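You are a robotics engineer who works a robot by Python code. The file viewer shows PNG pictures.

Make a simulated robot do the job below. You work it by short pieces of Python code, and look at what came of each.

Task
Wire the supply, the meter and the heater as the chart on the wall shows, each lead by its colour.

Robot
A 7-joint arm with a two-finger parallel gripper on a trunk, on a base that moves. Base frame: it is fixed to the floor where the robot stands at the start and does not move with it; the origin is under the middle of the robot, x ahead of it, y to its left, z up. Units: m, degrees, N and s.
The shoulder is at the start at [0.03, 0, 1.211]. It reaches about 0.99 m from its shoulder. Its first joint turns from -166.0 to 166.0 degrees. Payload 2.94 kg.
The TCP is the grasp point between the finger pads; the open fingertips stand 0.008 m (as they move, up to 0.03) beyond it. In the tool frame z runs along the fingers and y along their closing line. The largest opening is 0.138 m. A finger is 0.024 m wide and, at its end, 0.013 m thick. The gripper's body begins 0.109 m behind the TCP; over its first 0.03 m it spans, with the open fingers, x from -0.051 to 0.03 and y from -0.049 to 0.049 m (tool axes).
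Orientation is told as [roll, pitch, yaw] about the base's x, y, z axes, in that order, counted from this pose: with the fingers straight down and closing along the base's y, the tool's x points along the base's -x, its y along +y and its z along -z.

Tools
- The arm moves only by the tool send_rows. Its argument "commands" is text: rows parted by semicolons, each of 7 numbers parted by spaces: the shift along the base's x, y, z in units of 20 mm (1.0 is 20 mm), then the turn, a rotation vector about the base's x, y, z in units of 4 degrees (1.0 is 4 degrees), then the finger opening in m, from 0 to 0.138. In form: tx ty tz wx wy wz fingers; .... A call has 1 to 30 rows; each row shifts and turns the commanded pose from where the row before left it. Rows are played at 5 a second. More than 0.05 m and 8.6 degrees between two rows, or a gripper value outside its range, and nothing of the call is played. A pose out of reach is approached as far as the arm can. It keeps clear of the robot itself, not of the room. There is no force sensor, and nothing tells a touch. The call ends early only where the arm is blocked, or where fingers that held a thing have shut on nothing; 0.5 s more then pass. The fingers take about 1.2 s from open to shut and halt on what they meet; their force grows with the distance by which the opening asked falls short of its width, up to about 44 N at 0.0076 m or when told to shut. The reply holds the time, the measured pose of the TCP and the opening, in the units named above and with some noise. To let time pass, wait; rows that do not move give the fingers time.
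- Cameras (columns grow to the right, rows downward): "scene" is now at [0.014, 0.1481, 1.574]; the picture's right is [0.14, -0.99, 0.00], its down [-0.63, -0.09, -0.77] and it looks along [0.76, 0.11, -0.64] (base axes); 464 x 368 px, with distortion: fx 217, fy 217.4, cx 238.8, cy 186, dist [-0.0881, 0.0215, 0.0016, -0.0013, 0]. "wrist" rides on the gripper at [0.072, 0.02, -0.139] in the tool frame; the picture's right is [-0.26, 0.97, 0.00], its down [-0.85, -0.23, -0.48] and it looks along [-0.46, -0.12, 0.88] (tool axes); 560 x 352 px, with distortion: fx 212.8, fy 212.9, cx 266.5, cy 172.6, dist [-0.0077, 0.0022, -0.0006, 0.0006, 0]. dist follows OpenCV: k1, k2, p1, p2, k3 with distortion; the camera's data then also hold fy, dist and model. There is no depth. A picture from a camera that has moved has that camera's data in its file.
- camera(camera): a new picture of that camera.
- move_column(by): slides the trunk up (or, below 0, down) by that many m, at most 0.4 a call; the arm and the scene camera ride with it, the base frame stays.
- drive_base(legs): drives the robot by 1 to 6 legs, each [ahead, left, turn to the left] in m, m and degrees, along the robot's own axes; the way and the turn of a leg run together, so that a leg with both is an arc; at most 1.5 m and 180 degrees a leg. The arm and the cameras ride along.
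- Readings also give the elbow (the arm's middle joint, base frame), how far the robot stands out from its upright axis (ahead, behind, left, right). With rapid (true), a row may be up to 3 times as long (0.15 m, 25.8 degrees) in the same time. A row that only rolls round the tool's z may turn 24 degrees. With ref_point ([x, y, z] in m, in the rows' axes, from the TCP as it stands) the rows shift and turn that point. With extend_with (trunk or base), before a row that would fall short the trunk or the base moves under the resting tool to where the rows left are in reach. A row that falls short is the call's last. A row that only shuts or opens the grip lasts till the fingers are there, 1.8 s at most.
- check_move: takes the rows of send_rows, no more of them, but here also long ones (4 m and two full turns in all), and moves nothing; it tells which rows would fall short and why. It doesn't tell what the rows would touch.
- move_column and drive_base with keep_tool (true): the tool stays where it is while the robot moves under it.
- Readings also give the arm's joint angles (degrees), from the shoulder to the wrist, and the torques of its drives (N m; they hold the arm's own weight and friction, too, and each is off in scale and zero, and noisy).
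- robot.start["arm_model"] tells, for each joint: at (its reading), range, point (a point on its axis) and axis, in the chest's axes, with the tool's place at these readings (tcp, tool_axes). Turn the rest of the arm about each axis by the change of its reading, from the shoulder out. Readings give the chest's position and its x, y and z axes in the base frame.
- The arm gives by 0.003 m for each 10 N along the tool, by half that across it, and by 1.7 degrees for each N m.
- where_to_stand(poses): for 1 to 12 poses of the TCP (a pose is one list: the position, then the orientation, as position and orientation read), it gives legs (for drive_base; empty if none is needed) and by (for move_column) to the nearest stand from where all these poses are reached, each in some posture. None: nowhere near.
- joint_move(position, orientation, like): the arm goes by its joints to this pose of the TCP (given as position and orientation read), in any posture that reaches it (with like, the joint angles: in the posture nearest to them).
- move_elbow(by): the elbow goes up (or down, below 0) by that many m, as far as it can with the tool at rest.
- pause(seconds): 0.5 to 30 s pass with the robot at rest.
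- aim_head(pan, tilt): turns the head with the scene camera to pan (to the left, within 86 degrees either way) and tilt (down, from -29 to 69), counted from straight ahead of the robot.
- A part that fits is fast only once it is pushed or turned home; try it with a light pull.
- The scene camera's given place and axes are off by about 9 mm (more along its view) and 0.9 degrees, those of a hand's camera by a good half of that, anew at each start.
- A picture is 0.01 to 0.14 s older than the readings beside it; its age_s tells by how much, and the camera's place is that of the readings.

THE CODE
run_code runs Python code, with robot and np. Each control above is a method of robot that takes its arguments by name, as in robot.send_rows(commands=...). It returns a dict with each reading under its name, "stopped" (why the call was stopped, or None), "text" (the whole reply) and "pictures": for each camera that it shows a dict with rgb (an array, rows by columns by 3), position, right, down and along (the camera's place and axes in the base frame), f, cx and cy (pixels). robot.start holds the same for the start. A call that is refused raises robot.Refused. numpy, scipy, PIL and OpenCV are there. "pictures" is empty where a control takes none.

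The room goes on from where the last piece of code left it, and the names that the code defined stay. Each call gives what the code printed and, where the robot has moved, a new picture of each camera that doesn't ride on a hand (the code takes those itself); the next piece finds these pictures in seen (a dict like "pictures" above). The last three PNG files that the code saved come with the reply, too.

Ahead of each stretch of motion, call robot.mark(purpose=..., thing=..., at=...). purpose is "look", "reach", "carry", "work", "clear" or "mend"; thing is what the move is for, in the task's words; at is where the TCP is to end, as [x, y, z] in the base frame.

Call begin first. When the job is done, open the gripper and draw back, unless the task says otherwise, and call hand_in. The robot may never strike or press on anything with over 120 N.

Request:
begin()

```text
The code runs in /workdir/runs/start0.
clock: 0.0
position: [0.4079, -0.1445, 1.2195]
orientation: [0.0, 0.0, 0.0]
width: 0.1379
joint angles: [-27.5, 6.6, -52.2, 103.8, 5.5, 72.1, -26.2]
joint torques: [-0.23, -10.19, -0.57, -11.5, 0.06, 0.01, 0.01]
elbow: [0.0984, 0.0057, 1.5677]
trunk travel left (down, up): [-0.431, 0.023]
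robot x, y, heading: [0.0022, 0.004, 0.2]
stands out: [0.459, 0.283, 0.283, 0.283]
chest position: [-0.0005, -0.0001, 1.2109]
chest axes: [[1.0, 0.0, 0.0], [0.0, 1.0, 0.0], [0.0, 0.0, 1.0]]
head pan, tilt: [7.9, 39.8]
at 0 s; pictures: scene
```

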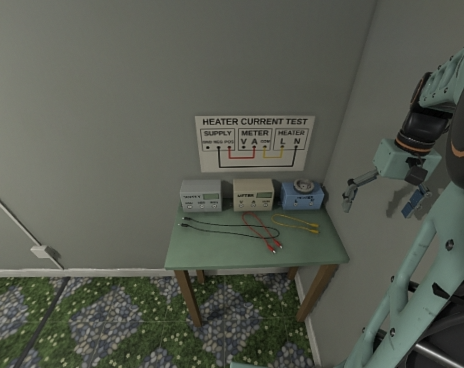

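```python
import cv2, json
from PIL import Image
s=robot.start
print({k:v for k,v in s.items() if k not in('pictures','text')})
p=s['pictures']['scene']
print({k:v for k,v in p.items() if k!='rgb'})
def save(rgb,name,box=None,sc=3):
    im=Image.fromarray(rgb)
    if box: im=im.crop(box)
    im=im.resize((int(im.width*sc),int(im.height*sc)),Image.LANCZOS); im.save(name)
save(p['rgb'],'a.png',(150,100,370,290),5)
w=robot.camera(camera='wrist')
save(w['pictures']['wrist']['rgb'],'b.png',None,2)
print(w['text'])
```

```text
{'stopped': None, 'clock': 0.0, 'position': [0.4079, -0.1445, 1.2195], 'orientation': [0.0, 0.0, 0.0], 'width': 0.1379, 'joint angles': [-27.5, 6.6, -52.2, 103.8, 5.5, 72.1, -26.2], 'joint torques': [-0.23, -10.19, -0.57, -11.5, 0.06, 0.01, 0.01], 'elbow': [0.0984, 0.0057, 1.5677], 'trunk travel left (down, up)': [-0.431, 0.023], 'robot x, y, heading': [0.0022, 0.004, 0.2], 'stands out': [0.459, 0.283, 0.283, 0.283], 'chest position': [-0.0005, -0.0001, 1.2109], 'chest axes': [[1.0, 0.0, 0.0], [0.0, 1.0, 0.0], [0.0, 0.0, 1.0]], 'head pan, tilt': [7.9, 39.8], 'arm_model': {'at': [-27.5, 6.61, -52.21, 103.81, 5.48, 72.15, -26.22], 'range': [[-164.0, 164.0], [-84.0, 118.0], [-147.0, 147.0], [2.0, 147.0], [-164.0, 164.0], [-115.0, 115.0], [-172.0, 172.0]], 'point': [[0.03, 0.0, -0.14], [0.03, 0.0, 0.0], [0.041, 0.0057, 0.1073], [0.0977, 0.0048, 0.3552], [0.2042, -0.044, 0.3534], [0.4075, -0.1441, 0.2806], [0.4075, -0.1441, 0.2106]], 'axis': [[0.0, 0.0, -1.0], [-0.4617, 0.887, 0.0], [0.1021, 0.0531, 0.9934], [0.4134, 0.906, -0.0909], [0.8543, -0.4205, -0.3057], [0.4416, 0.8972, 0.0], [0.0008, -0.0004, -1.0]], 'slides': [False, False, False, False, False, False, False], 'tcp': [0.4077, -0.1442, 0.0086], 'tool_axes': [[-1.0, -0.0003, -0.0008], [-0.0003, 1.0, -0.0004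], [0.0008, -0.0004, -1.0]]}}
{'position': array([0.014 , 0.1481, 1.574 ]), 'right': array([ 0.1379, -0.9904,  0.    ]), 'down': array([-0.6339, -0.0883, -0.7684]), 'along': array([ 0.761,  0.106, -0.64 ]), 'f': 217.0, 'cx': 238.8, 'cy': 186.0, 'fy': 217.4, 'dist': array([-0.0881,  0.0215,  0.0016, -0.0013,  0.    ]), 'model': 'radial', 'age_s': 0.026}
taken
at 0 s; pictures: a.png, b.png
```

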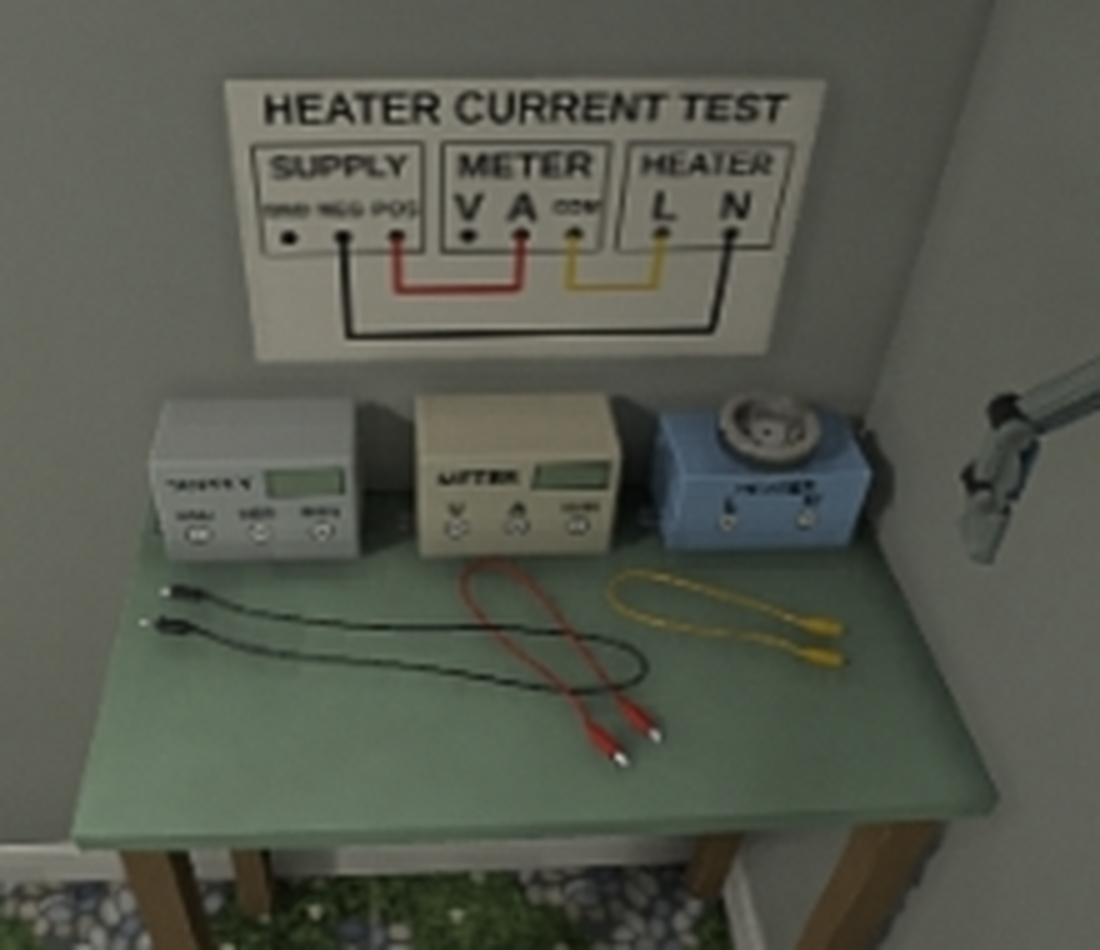

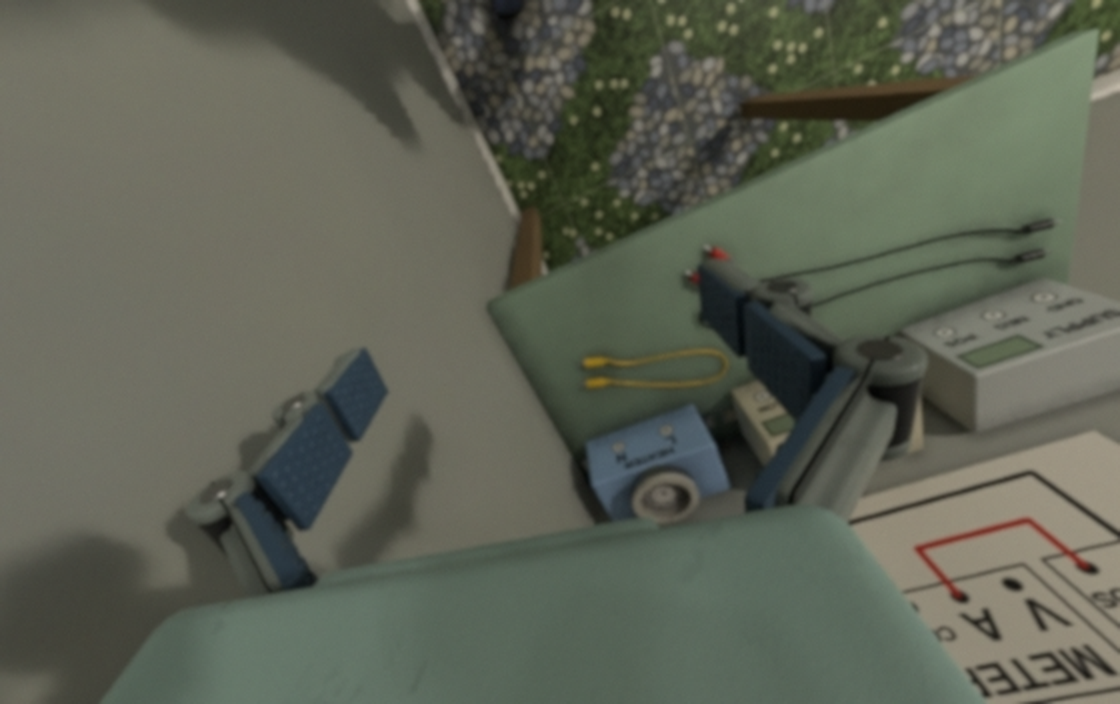

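```python
def grab(cam,n=6):
    ps=[robot.camera(camera=cam)['pictures'][cam] for i in range(n)]
    p=dict(ps[-1]); p['rgb']=np.mean([q['rgb'].astype(float) for q in ps],0).round().astype(np.uint8)
    for k in('position','right','down','along'): p[k]=np.mean([q[k] for q in ps],0)
    return p
def KD(p): return np.array([[p['f'],0,p['cx']],[0,p.get('fy',p['f']),p['cy']],[0,0,1.]]),np.array(p['dist'],float)
def Rc(p):
    R=np.array([p['right'],p['down'],p['along']],float).T
    u,_,v=np.linalg.svd(R); return u@v
def ray(p,uv):
    K,D=KD(p); n=cv2.undistortPointsIter(np.array([[uv]],float),K,D,None,None,(3,50,1e-9))[0,0]
    d=Rc(p)@np.array([n[0],n[1],1]); return np.array(p['position'],float),d/np.linalg.norm(d)
def proj(p,X):
    K,D=KD(p); X=np.atleast_2d(np.array(X,float)); c=(X-p['position'])@Rc(p)
    return cv2.projectPoints(c,np.zeros(3),np.zeros(3),K,D)[0][:,0].squeeze()
def onz(p,uv,z):
    o,d=ray(p,uv); return o+d*(z-o[2])/d[2]
def tri(*obs):
    A=np.zeros((3,3));b=np.zeros(3);rs=[ray(p,uv) for p,uv in obs]
    for o,d in rs:
        M=np.eye(3)-np.outer(d,d);A+=M;b+=M@o
    X=np.linalg.solve(A,b)
    return X,[float(np.round(np.linalg.norm(np.cross(X-o,d)),4)) for o,d in rs]
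from PIL import ImageDraw
def zoom(p,name,box,sc=6,step=10,pts=None,gain=1.0):
    rgb=p['rgb'] if isinstance(p,dict) else p
    if gain!=1: rgb=np.clip(rgb.astype(float)*gain,0,255).astype(np.uint8)
    x0,y0,x1,y1=box
    im=Image.fromarray(rgb).crop(box).resize(((x1-x0)*sc,(y1-y0)*sc),Image.BICUBIC)
    d=ImageDraw.Draw(im)
    for x in range(-(-x0//step)*step,x1,step):
        X=(x-x0+.5)*sc; d.line([X,0,X,7],fill=(255,255,0)); d.text((X+2,6),str(x),fill=(255,255,0))
        for y in range(-(-y0//step)*step,y1,step):
            Y=(y-y0+.5)*sc; d.rectangle([X-.5,Y-.5,X+.5,Y+.5],fill=(0,255,255))
    for y in range(-(-y0//step)*step,y1,step):
        Y=(y-y0+.5)*sc; d.line([0,Y,7,Y],fill=(255,255,0)); d.text((9,Y-5),str(y),fill=(255,255,0))
    if pts is not None:
        for u,v in np.atleast_2d(pts):
            X=(u-x0+.5)*sc;Y=(v-y0+.5)*sc
            d.line([X-4,Y,X+4,Y],fill=(255,0,255));d.line([X,Y-4,X,Y+4],fill=(255,0,255))
    im.save(name)
np.set_printoptions(precision=4,suppress=True)
S0=grab('scene',10);W0=grab('wrist',10)
print({k:v for k,v in W0.items() if k!='rgb'})
zoom(S0,'a.png',(160,165,355,280),6)
zoom(W0,'b.png',(235,100,405,270),7)
zoom(W0,'c.png',(390,70,560,240),7)
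```

```text
{'position': array([ 0.3349, -0.1248,  1.359 ]), 'right': array([ 0.2616,  0.9651, -0.0003]), 'down': array([ 0.8487, -0.2299,  0.4762]), 'along': array([ 0.4595, -0.1248, -0.8794]), 'f': 212.8, 'cx': 266.5, 'cy': 172.6, 'fy': 212.9, 'dist': array([-0.0077,  0.0022, -0.0006,  0.0006,  0.    ]), 'model': 'radial', 'age_s': 0.017}
at 0 s; pictures: a.png, b.png, c.png
```

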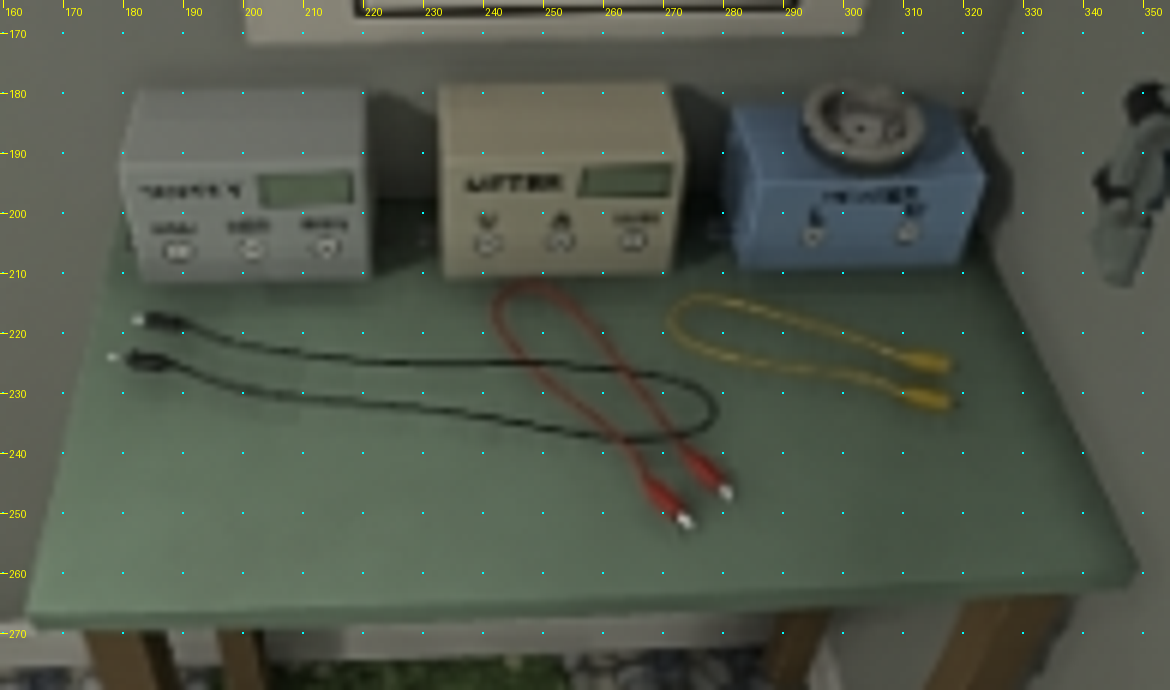

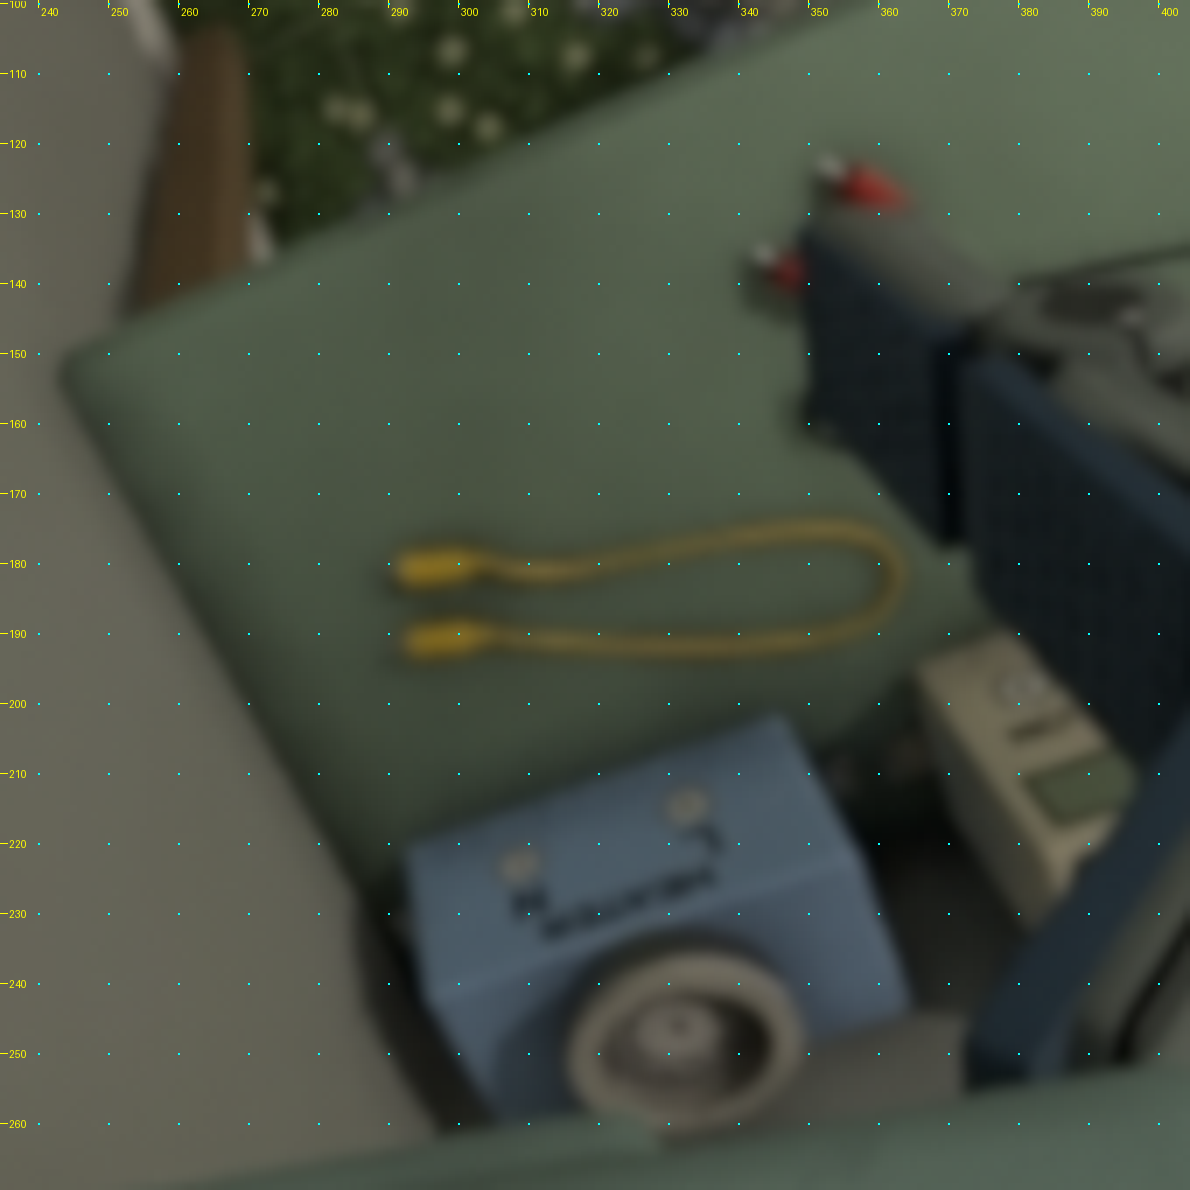

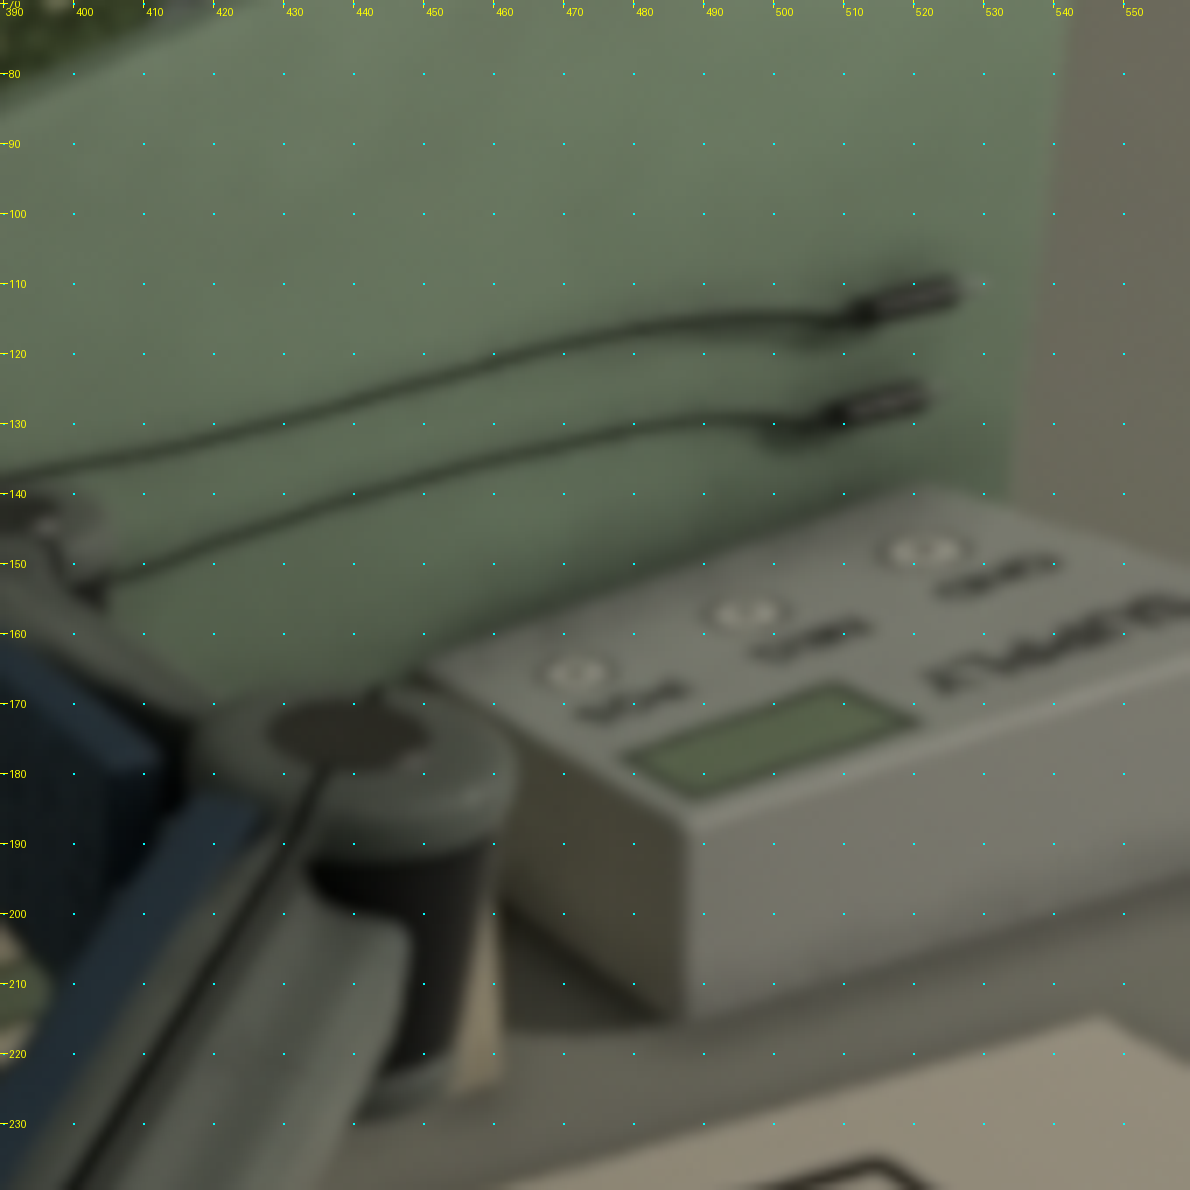

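```python
M0={'GND':((189.2,206.2),(521.3,148.2)),'NEG':((201.6,205.9),(496,157)),'POS':((213.9,205.5),(471.8,165.7)),
'L':((295,203.5),(332.6,214.6)),'N':((310.7,203.2),(308.8,223.2)),'COM':((264.8,204.3),(380.3,197.7)),
'r1tip':((273.6,251),(353,123.5)),'r2tip':((280.5,246.5),(343.5,136)),
'y1':((314,231),(296.5,180.6)),'y2':((314,224.6),(297.5,190.7)),
'b1':((184.2,224.5),(520.5,112)),'b2':((186.8,218),(516,127)),
'tabFR':((349,259),(243,152)),'tabFL':((163.8,266),(548,15.5)),
'heatBL':((282.5,209.3),(345.5,201.5)),'heatBR':((318.8,208.3),(292.5,220.5)),'heatTL':((284.5,194.3),(357,222)),'heatTR':((323.5,193.5),(295.5,242.5)),
'heatTLb':((281,182.3),(364.5,243.5)),'supBL':((183,211.5),(522,139)),'supBR':((221.5,210.7),(449,165)),'supTR':((220.5,191),(487.5,187)),'supTRb':((220.5,179.3),(487.5,215.5)),
'chartA':((254,146.7),(479.5,298)),'chartPOS':((229,147),(544.5,283.5)),'chartBL':((200.7,171.8),(546.5,215))}
for k,(a,b) in M0.items(): print(k,*tri((S0,a),(W0,b)))
for uv in [(0,276),(160,275),(300,272),(320,360),(198,325),(300,322)]: print(uv,onz(S0,uv,0))
save(S0['rgb'],'a.png',None,2.5)
```

```text
GND [0.7304 0.4955 0.8134] [0.0, 0.0]
NEG [0.7421 0.4355 0.8123] [0.0001, 0.0001]
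POS [0.7555 0.3763 0.8102] [0.0, 0.0]
L [ 0.8499 -0.0306  0.7875] [0.0004, 0.0004]
N [ 0.8731 -0.1158  0.7793] [0.0012, 0.0012]
COM [0.8153 0.1255 0.7941] [0.0, 0.0]
r1tip [0.5611 0.0708 0.7631] [0.0036, 0.0036]
r2tip [0.5916 0.0413 0.76  ] [0.0024, 0.0024]
y1 [ 0.7125 -0.1223  0.7453] [0.0012, 0.0012]
y2 [ 0.7528 -0.1269  0.7459] [0.0013, 0.0013]
b1 [0.6341 0.4931 0.7876] [0.0004, 0.0004]
b2 [0.677  0.4948 0.7856] [0.0001, 0.0001]
tabFR [ 0.5662 -0.2579  0.7539] [0.005, 0.005]
tabFL [0.4227 0.5117 0.7699] [0.0027, 0.0027]
heatBL [0.8436 0.0284 0.7423] [0.0001, 0.0001]
heatBR [ 0.8908 -0.1727  0.7296] [0.0004, 0.0004]
heatTL [0.8504 0.0313 0.8431] [0.0001, 0.0001]
heatTR [ 0.9015 -0.1753  0.8293] [0.0006, 0.0006]
heatTLb [0.9472 0.0481 0.8449] [0.0025, 0.0025]
supBL [0.7272 0.5335 0.774 ] [0.0005, 0.0005]
supBR [0.762  0.3412 0.7726] [0.0008, 0.0008]
supTR [0.7578 0.3379 0.9071] [0.0009, 0.0009]
supTRb [0.8568 0.3586 0.9029] [0.0034, 0.0034]
chartA [0.8916 0.1992 1.0831] [0.0044, 0.0044]
chartPOS [0.8646 0.3105 1.0875] [0.0039, 0.0039]
chartBL [0.8445 0.4531 0.9473] [0.002, 0.002]
(0, 276) [0.5128 2.1492 0.    ]
(160, 275) [ 0.7415  0.8631 -0.    ]
(300, 272) [ 0.9175 -0.208   0.    ]
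(320, 360) [ 0.3522 -0.2953  0.    ]
(198, 325) [0.4459 0.4769 0.    ]
(300, 322) [ 0.5529 -0.1868  0.    ]
at 0 s; pictures: a.png
```

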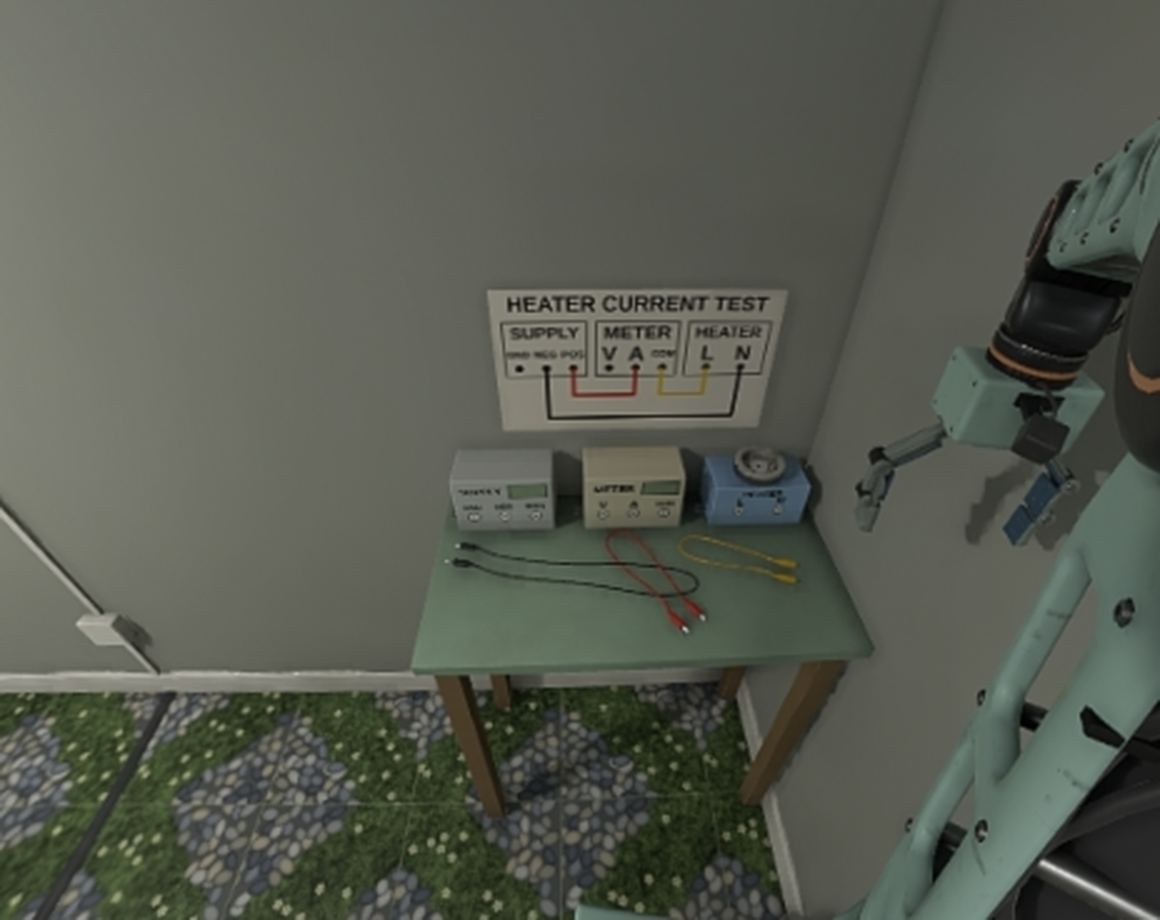

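```python
from scipy.spatial.transform import Rotation as Rot
from scipy.optimize import least_squares
R0=np.diag([-1.,1,-1])
def Rt(o): return Rot.from_euler('xyz',o,degrees=True).as_matrix()@R0
def ori(R): return Rot.from_matrix(R@R0.T).as_euler('xyz',degrees=True)
w=robot.camera(camera='wrist'); print(w.keys())
T=np.array(s['position']);R=Rt(s['orientation'])
print(R.T@(W0['position']-T), R.T@Rc(W0))
pts=[T+R@np.array([x,y,0.008]) for y in(-.069,.069) for x in(.012,-.012)]
print(proj(W0,pts))
zoom(W0,'a.png',(85,160,225,300),7,pts=proj(W0,pts),gain=1.5)
zoom(W0,'b.png',(335,120,475,260),7,pts=proj(W0,pts),gain=1.5)
am=s['arm_model']
def fk(q,full=False):
    Rm=np.eye(3);t=np.zeros(3);P=[]
    for i in range(7):
        a=np.array(am['axis'][i]);a=a/np.linalg.norm(a);pt=np.array(am['point'][i])
        P.append(Rm@pt+t)
        r=Rot.from_rotvec(a*np.radians(q[i]-am['at'][i])).as_matrix()
        t=t+Rm@(pt-r@pt);Rm=Rm@r
    o=(Rm@np.array(am['tcp'])+t,Rm@np.array(am['tool_axes']).T)
    return o+(P,) if full else o
rng=np.array(am['range'])
def ik(pos,R,chest,hd,q0):
    C=Rot.from_euler('z',hd,degrees=True).as_matrix()
    pl=C.T@(np.array(pos)-chest);Rl=C.T@R
    def f(q):
        a,b=fk(q);return np.r_[(a-pl)*1000,np.degrees(Rot.from_matrix(b@Rl.T).as_rotvec())*5,(q-q0)*np.array([1,1,1,1,1,1,.1])*0.02]
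    r=least_squares(f,np.clip(q0,rng[:,0]+1,rng[:,1]-1),bounds=(rng[:,0],rng[:,1]));return r.x.round(0),np.abs(r.fun[:6]).max().round(1),(C@fk(r.x,True)[2][3]+chest).round(2)
poses={'red':([.585,.08,.78],-150),'A':([.77,.18,.82],10),'POS':([.73,.37,.82],10),'yel':([.73,-.12,.78],-97),'N':([.84,-.11,.82],10),'blk':([.65,.5,.78],95),'NEG':([.72,.44,.82],10)}
for zc in(1.21,1.05):
  for k,(P,y) in poses.items():
    q0=np.array(am['at']);q0[6]=-y
    print(zc,k,*ik(P,Rt([0,-20,y]),np.array([.125,.085,zc]),10,q0))
print(robot.where_to_stand(poses=[P+[0,-20,y] for P,y in poses.values()])['text'])
```

```text
dict_keys(['stopped', 'text', 'taken', 'pictures'])
[ 0.073   0.0197 -0.1395] [[-0.2616 -0.8488 -0.4595]
 [ 0.9652 -0.2299 -0.1248]
 [ 0.0003 -0.4762  0.8793]]
[[178.9248 175.0106]
 [191.698  198.9426]
 [355.7184 130.7566]
 [357.8784 160.2442]]
1.21 red [-13.  67. -26.  92.  24.  45. 138.] 0.0 [0.48 0.21 1.32]
1.21 A [ -2.  60.  -5.  91.  27.  10. -25.] 0.0 [0.48 0.15 1.36]
1.21 POS [-28.  63. -14.  86.  19.  15.   6.] 0.0 [0.42 0.29 1.35]
1.21 yel [  3.  77. -32.  69.  18.  39.  81.] 0.0 [0.51 0.11 1.26]
1.21 N [ 20.  74. -20.  61.  49.  37. -60.] 0.0 [0.5  0.02 1.28]
1.21 blk [-27.  72.  -8.  70.  45.  36. -97.] 0.0 [0.44 0.3  1.29]
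1.21 NEG [-36.  66. -18.  78.  18.  20.  16.] 0.0 [0.4  0.33 1.33]
1.05 red [-19.  49. -34.  99.  18.  58. 138.] 0.0 [0.42 0.21 1.27]
1.05 A [-16.  43. -25.  95.  37.  29. -31.] 0.0 [0.4  0.2  1.29]
1.05 POS [-35.  46. -25.  90.  21.  30.   4.] 0.0 [0.36 0.28 1.28]
1.05 yel [ -1.  60. -38.  77.  16.  49.  76.] 0.0 [0.48 0.13 1.21]
1.05 N [ 15.  58. -28.  66.  46.  49. -55.] 0.0 [0.47 0.04 1.21]
1.05 blk [-32.  54. -15.  78.  43.  47. -91.] 0.0 [0.39 0.29 1.23]
1.05 NEG [-41.  50. -25.  82.  18.  34.  14.] 0.0 [0.35 0.31 1.26]
legs: [[0.225, 0.075, 0.0]]
by: 0.0
at 0 s; pictures: scene, a.png, b.png
```

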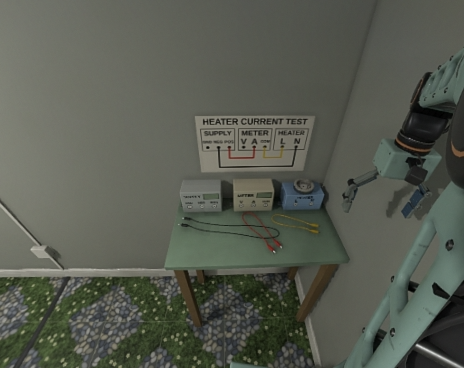

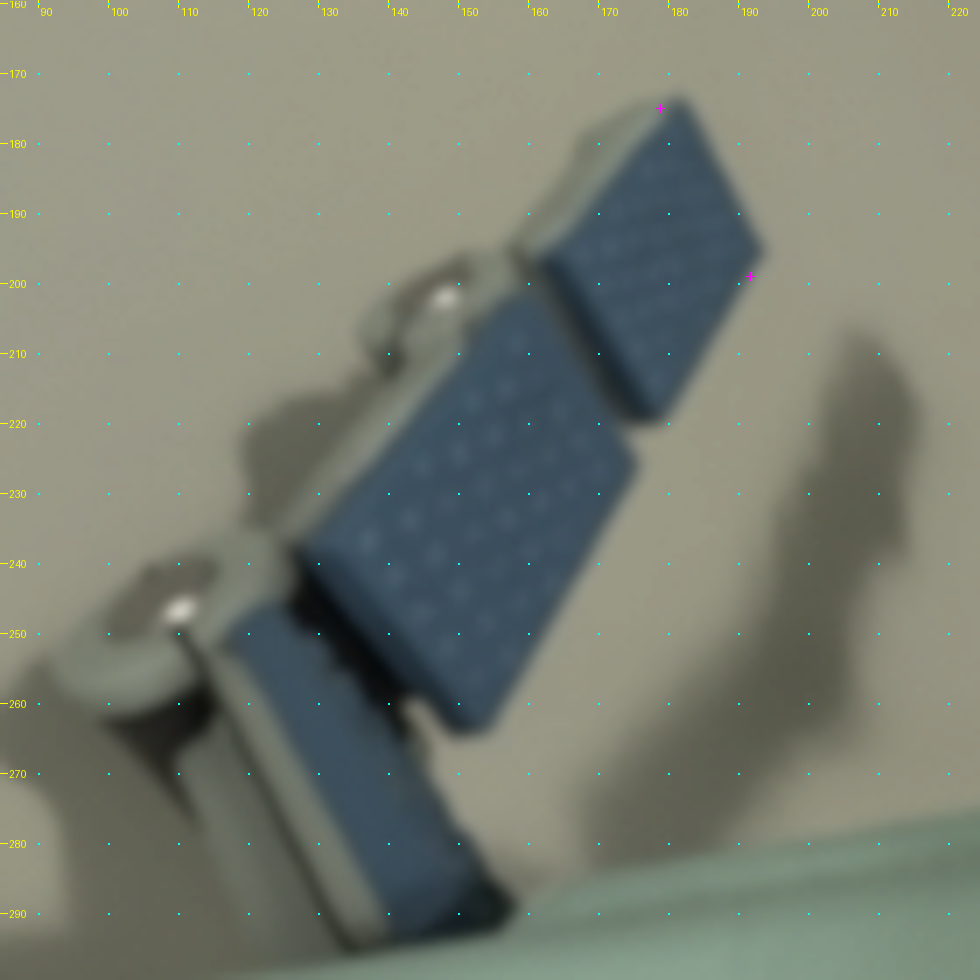

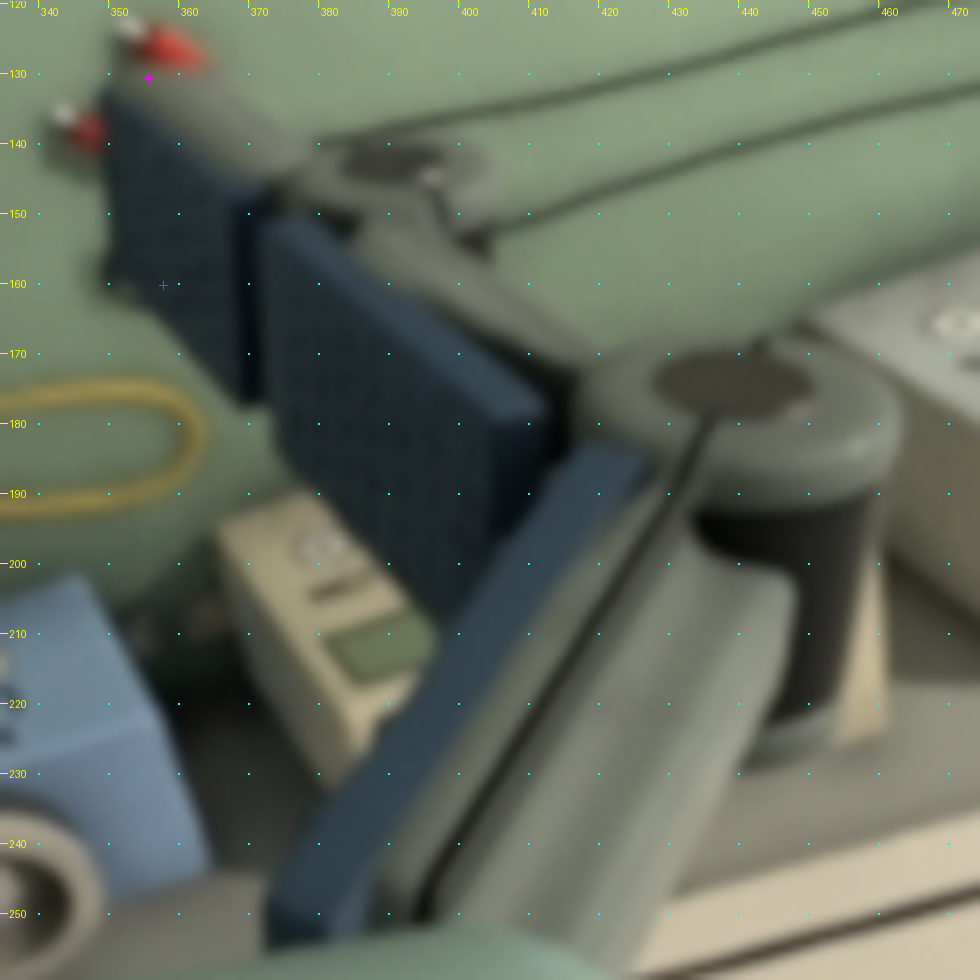

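```python
robot.mark(purpose='reach',thing='red lead',at=[0.55,0.015,1.07])
r=robot.drive_base(legs=[[0.135,0.075,10]]);print(r['text'])
S1=grab('scene',8);W1=grab('wrist',8)
r=robot.move_column(by=-0.15);print(r['text'])
robot.mark(purpose='look',thing='leads and sockets',at=list(r['position']))
r=robot.aim_head(pan=-12,tilt=45);print(r['text'])
S2=grab('scene',10);W2=grab('wrist',10)
save(S2['rgb'],'a.png',None,2.5);save(W1['rgb'],'b.png',None,2);save(W2['rgb'],'c.png',None,2)
```

```text
clock: 1.6
position: [0.5528, 0.0149, 1.2196]
orientation: [0.0, 0.0, 9.8]
width: 0.1379
joint angles: [-27.5, 6.6, -52.2, 103.8, 5.5, 72.1, -26.2]
joint torques: [-0.22, -9.94, -0.83, -11.65, 0.05, 0.04, 0.04]
elbow: [0.2199, 0.1076, 1.5655]
trunk travel left (down, up): [-0.431, 0.023]
robot x, y, heading: [0.1269, 0.0895, 9.7]
stands out: [0.459, 0.283, 0.283, 0.283]
chest position: [0.1267, 0.0865, 1.2095]
chest axes: [[0.9853, 0.1708, -0.0004], [-0.1708, 0.9853, -0.0003], [0.0003, 0.0003, 1.0]]
head pan, tilt: [7.9, 39.8]
clock: 4.0
position: [0.5536, 0.0147, 1.0685]
orientation: [0.0, -0.1, 9.9]
width: 0.1379
joint angles: [-26.9, 6.5, -51.5, 103.7, 5.4, 72.2, -26.1]
joint torques: [0.02, -9.66, -0.59, -11.41, 0.15, -0.09, -0.02]
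elbow: [0.2223, 0.1092, 1.4161]
trunk travel left (down, up): [-0.281, 0.173]
robot x, y, heading: [0.1274, 0.0899, 9.7]
stands out: [0.459, 0.283, 0.283, 0.283]
chest position: [0.1267, 0.0872, 1.061]
chest axes: [[0.9853, 0.171, 0.0], [-0.171, 0.9853, 0.0], [0.0, 0.0, 1.0]]
head pan, tilt: [7.9, 39.8]
clock: 5.3
position: [0.5535, 0.0147, 1.0681]
orientation: [0.0, 0.0, 9.9]
width: 0.1379
joint angles: [-26.9, 6.6, -51.5, 103.8, 5.4, 72.2, -26.1]
joint torques: [-0.25, -10.09, -0.7, -11.65, 0.08, 0.0, 0.03]
elbow: [0.2223, 0.1092, 1.4161]
trunk travel left (down, up): [-0.281, 0.173]
robot x, y, heading: [0.1274, 0.0899, 9.7]
stands out: [0.459, 0.283, 0.283, 0.283]
chest position: [0.1266, 0.0872, 1.061]
chest axes: [[0.9853, 0.171, 0.0], [-0.171, 0.9853, 0.0], [0.0, 0.0, 1.0]]
head pan, tilt: [-12.0, 45.1]
at 5 s; pictures: scene, a.png, b.png, c.png
```

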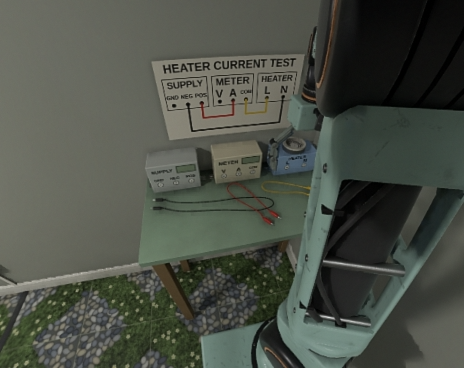

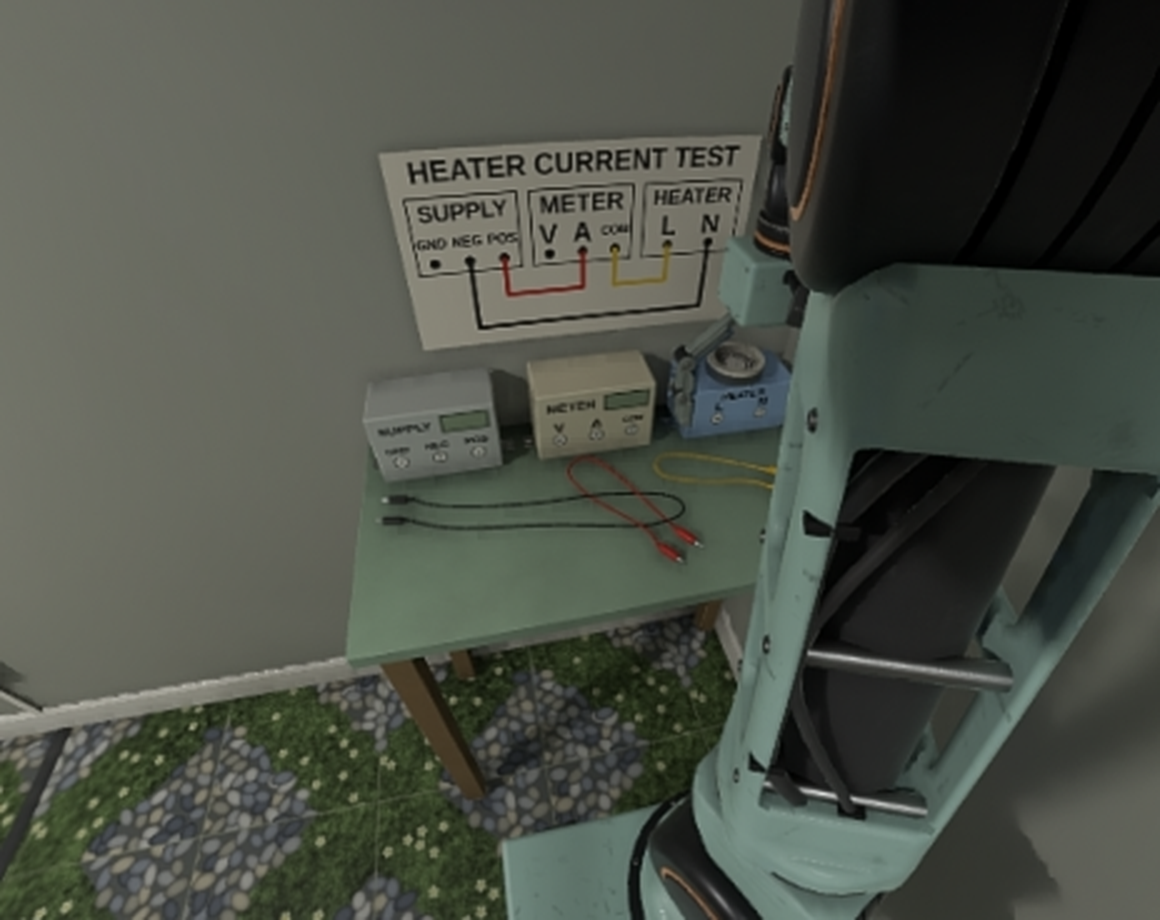

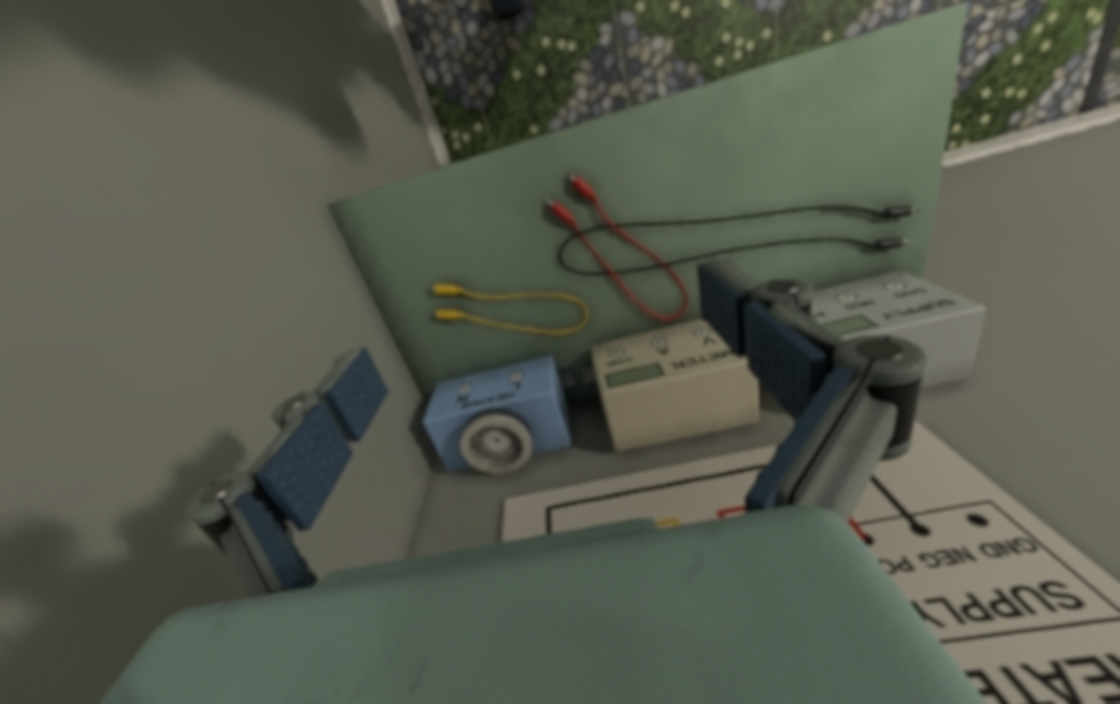

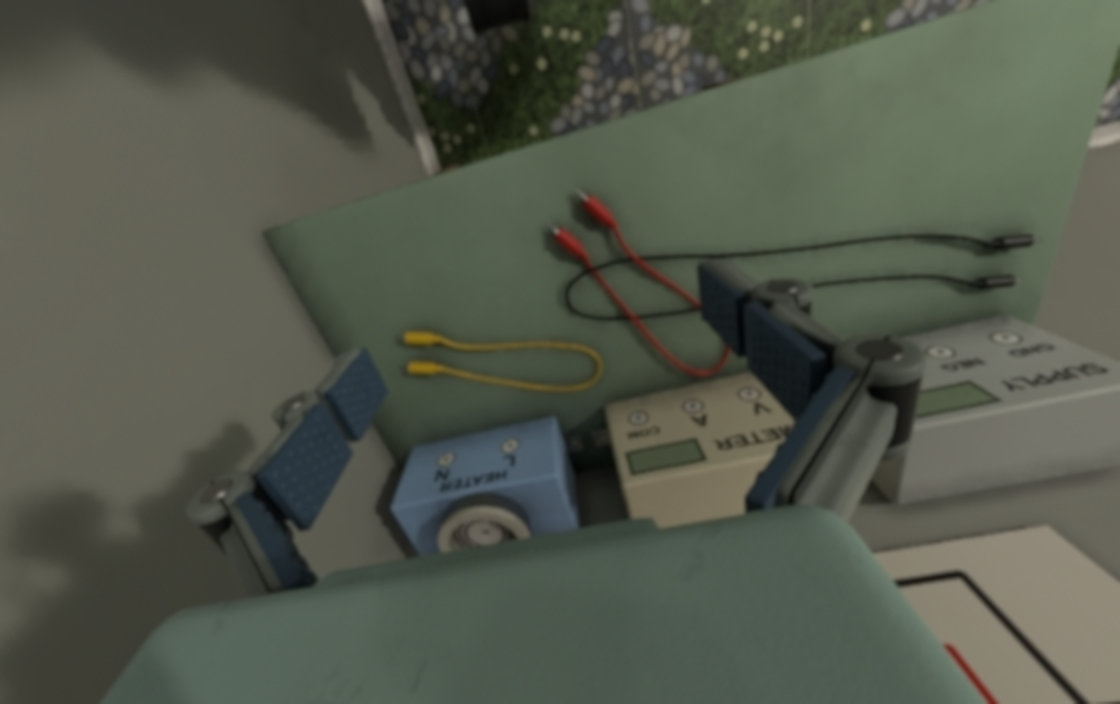

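```python
zoom(W2,'a.png',(265,85,385,205),9,gain=1.5)
zoom(W2,'b.png',(190,155,410,275),5,gain=1.5)
zoom(W2,'c.png',(430,100,560,260),7,gain=1.5)
```

```text
at 5 s; pictures: a.png, b.png, c.png
```

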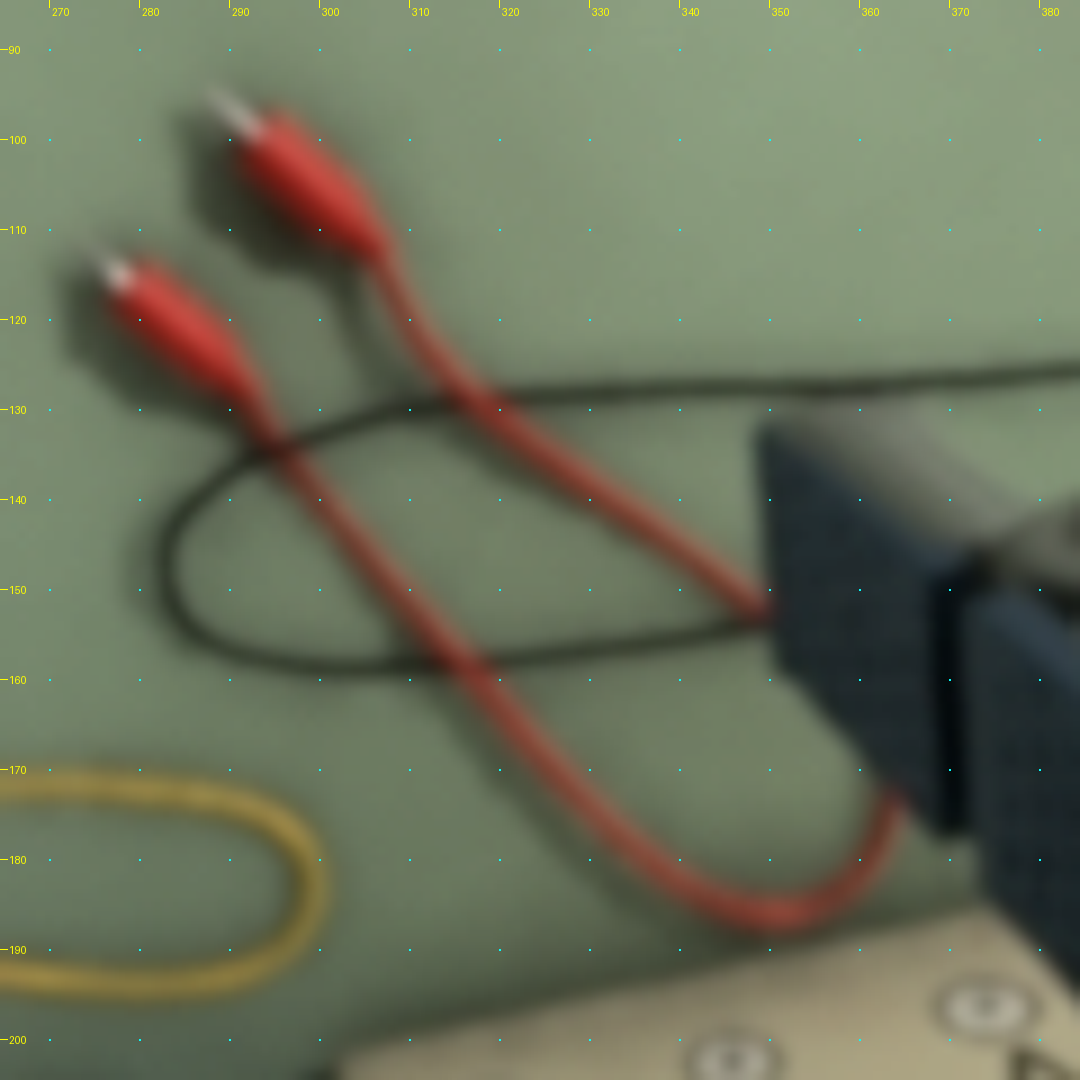

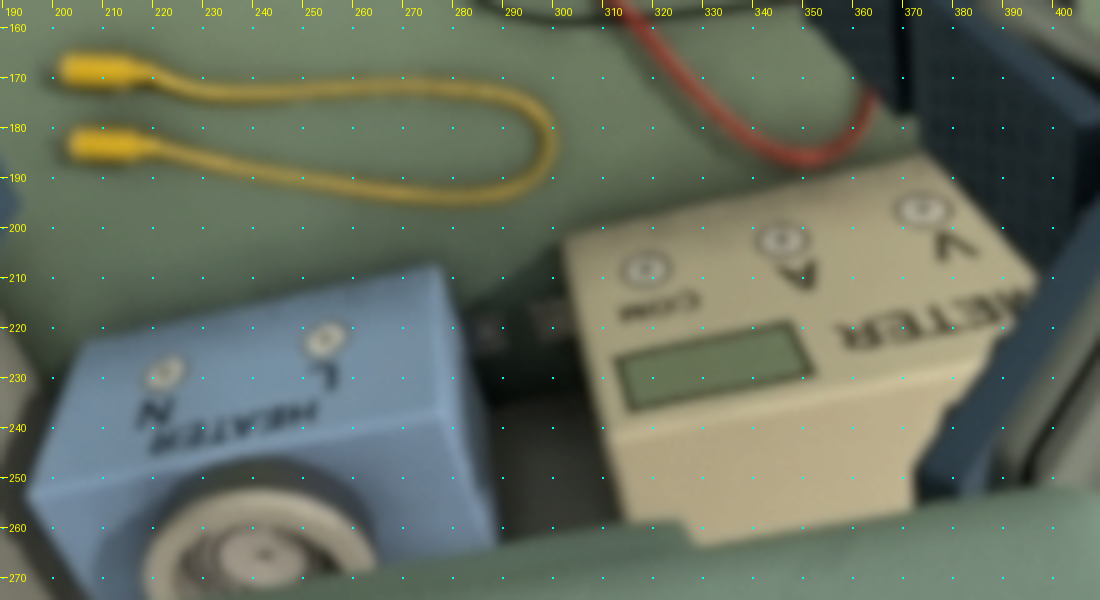

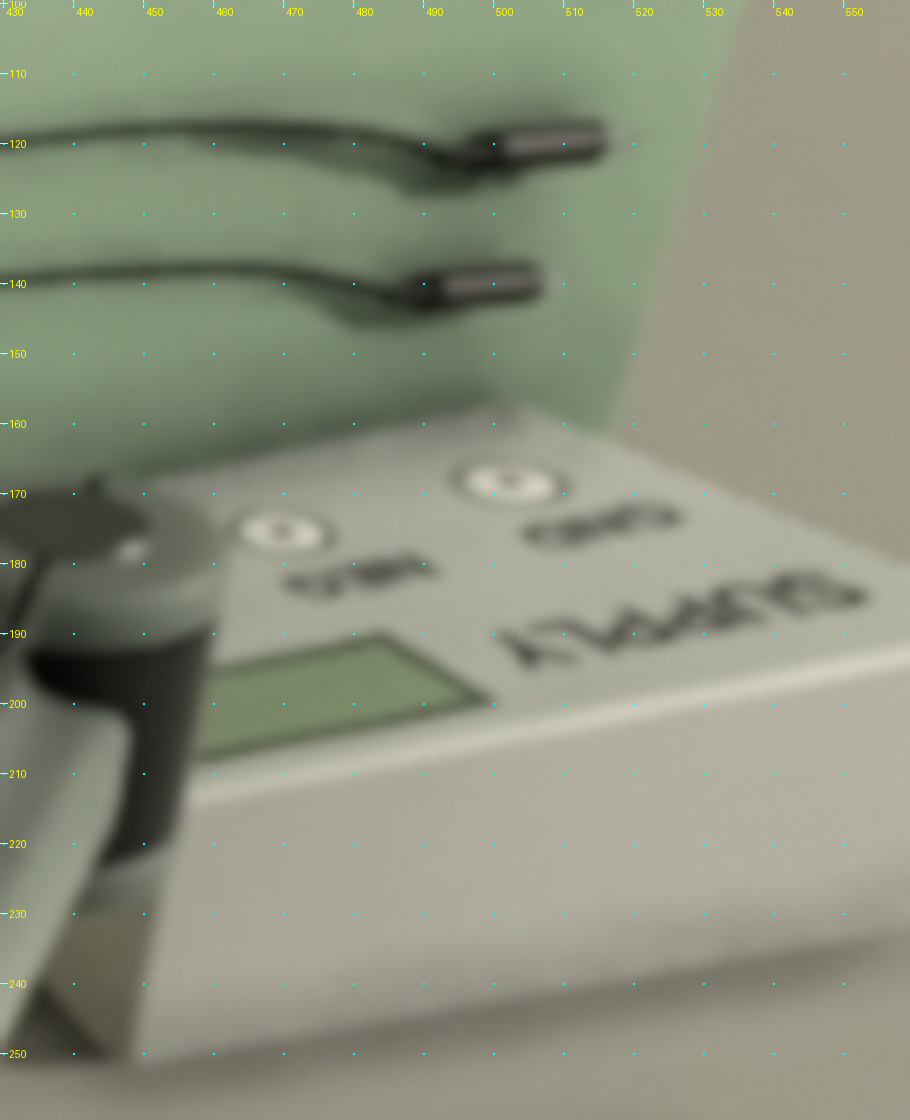

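```python
zoom(W1,'a.png',(200,80,500,245),4,gain=1.5)
zoom(S2,'b.png',(135,50,320,270),5,gain=1.4)
zoom(S1,'c.png',(170,90,420,330),4,gain=1.4)
```

```text
at 5 s; pictures: a.png, b.png, c.png
```

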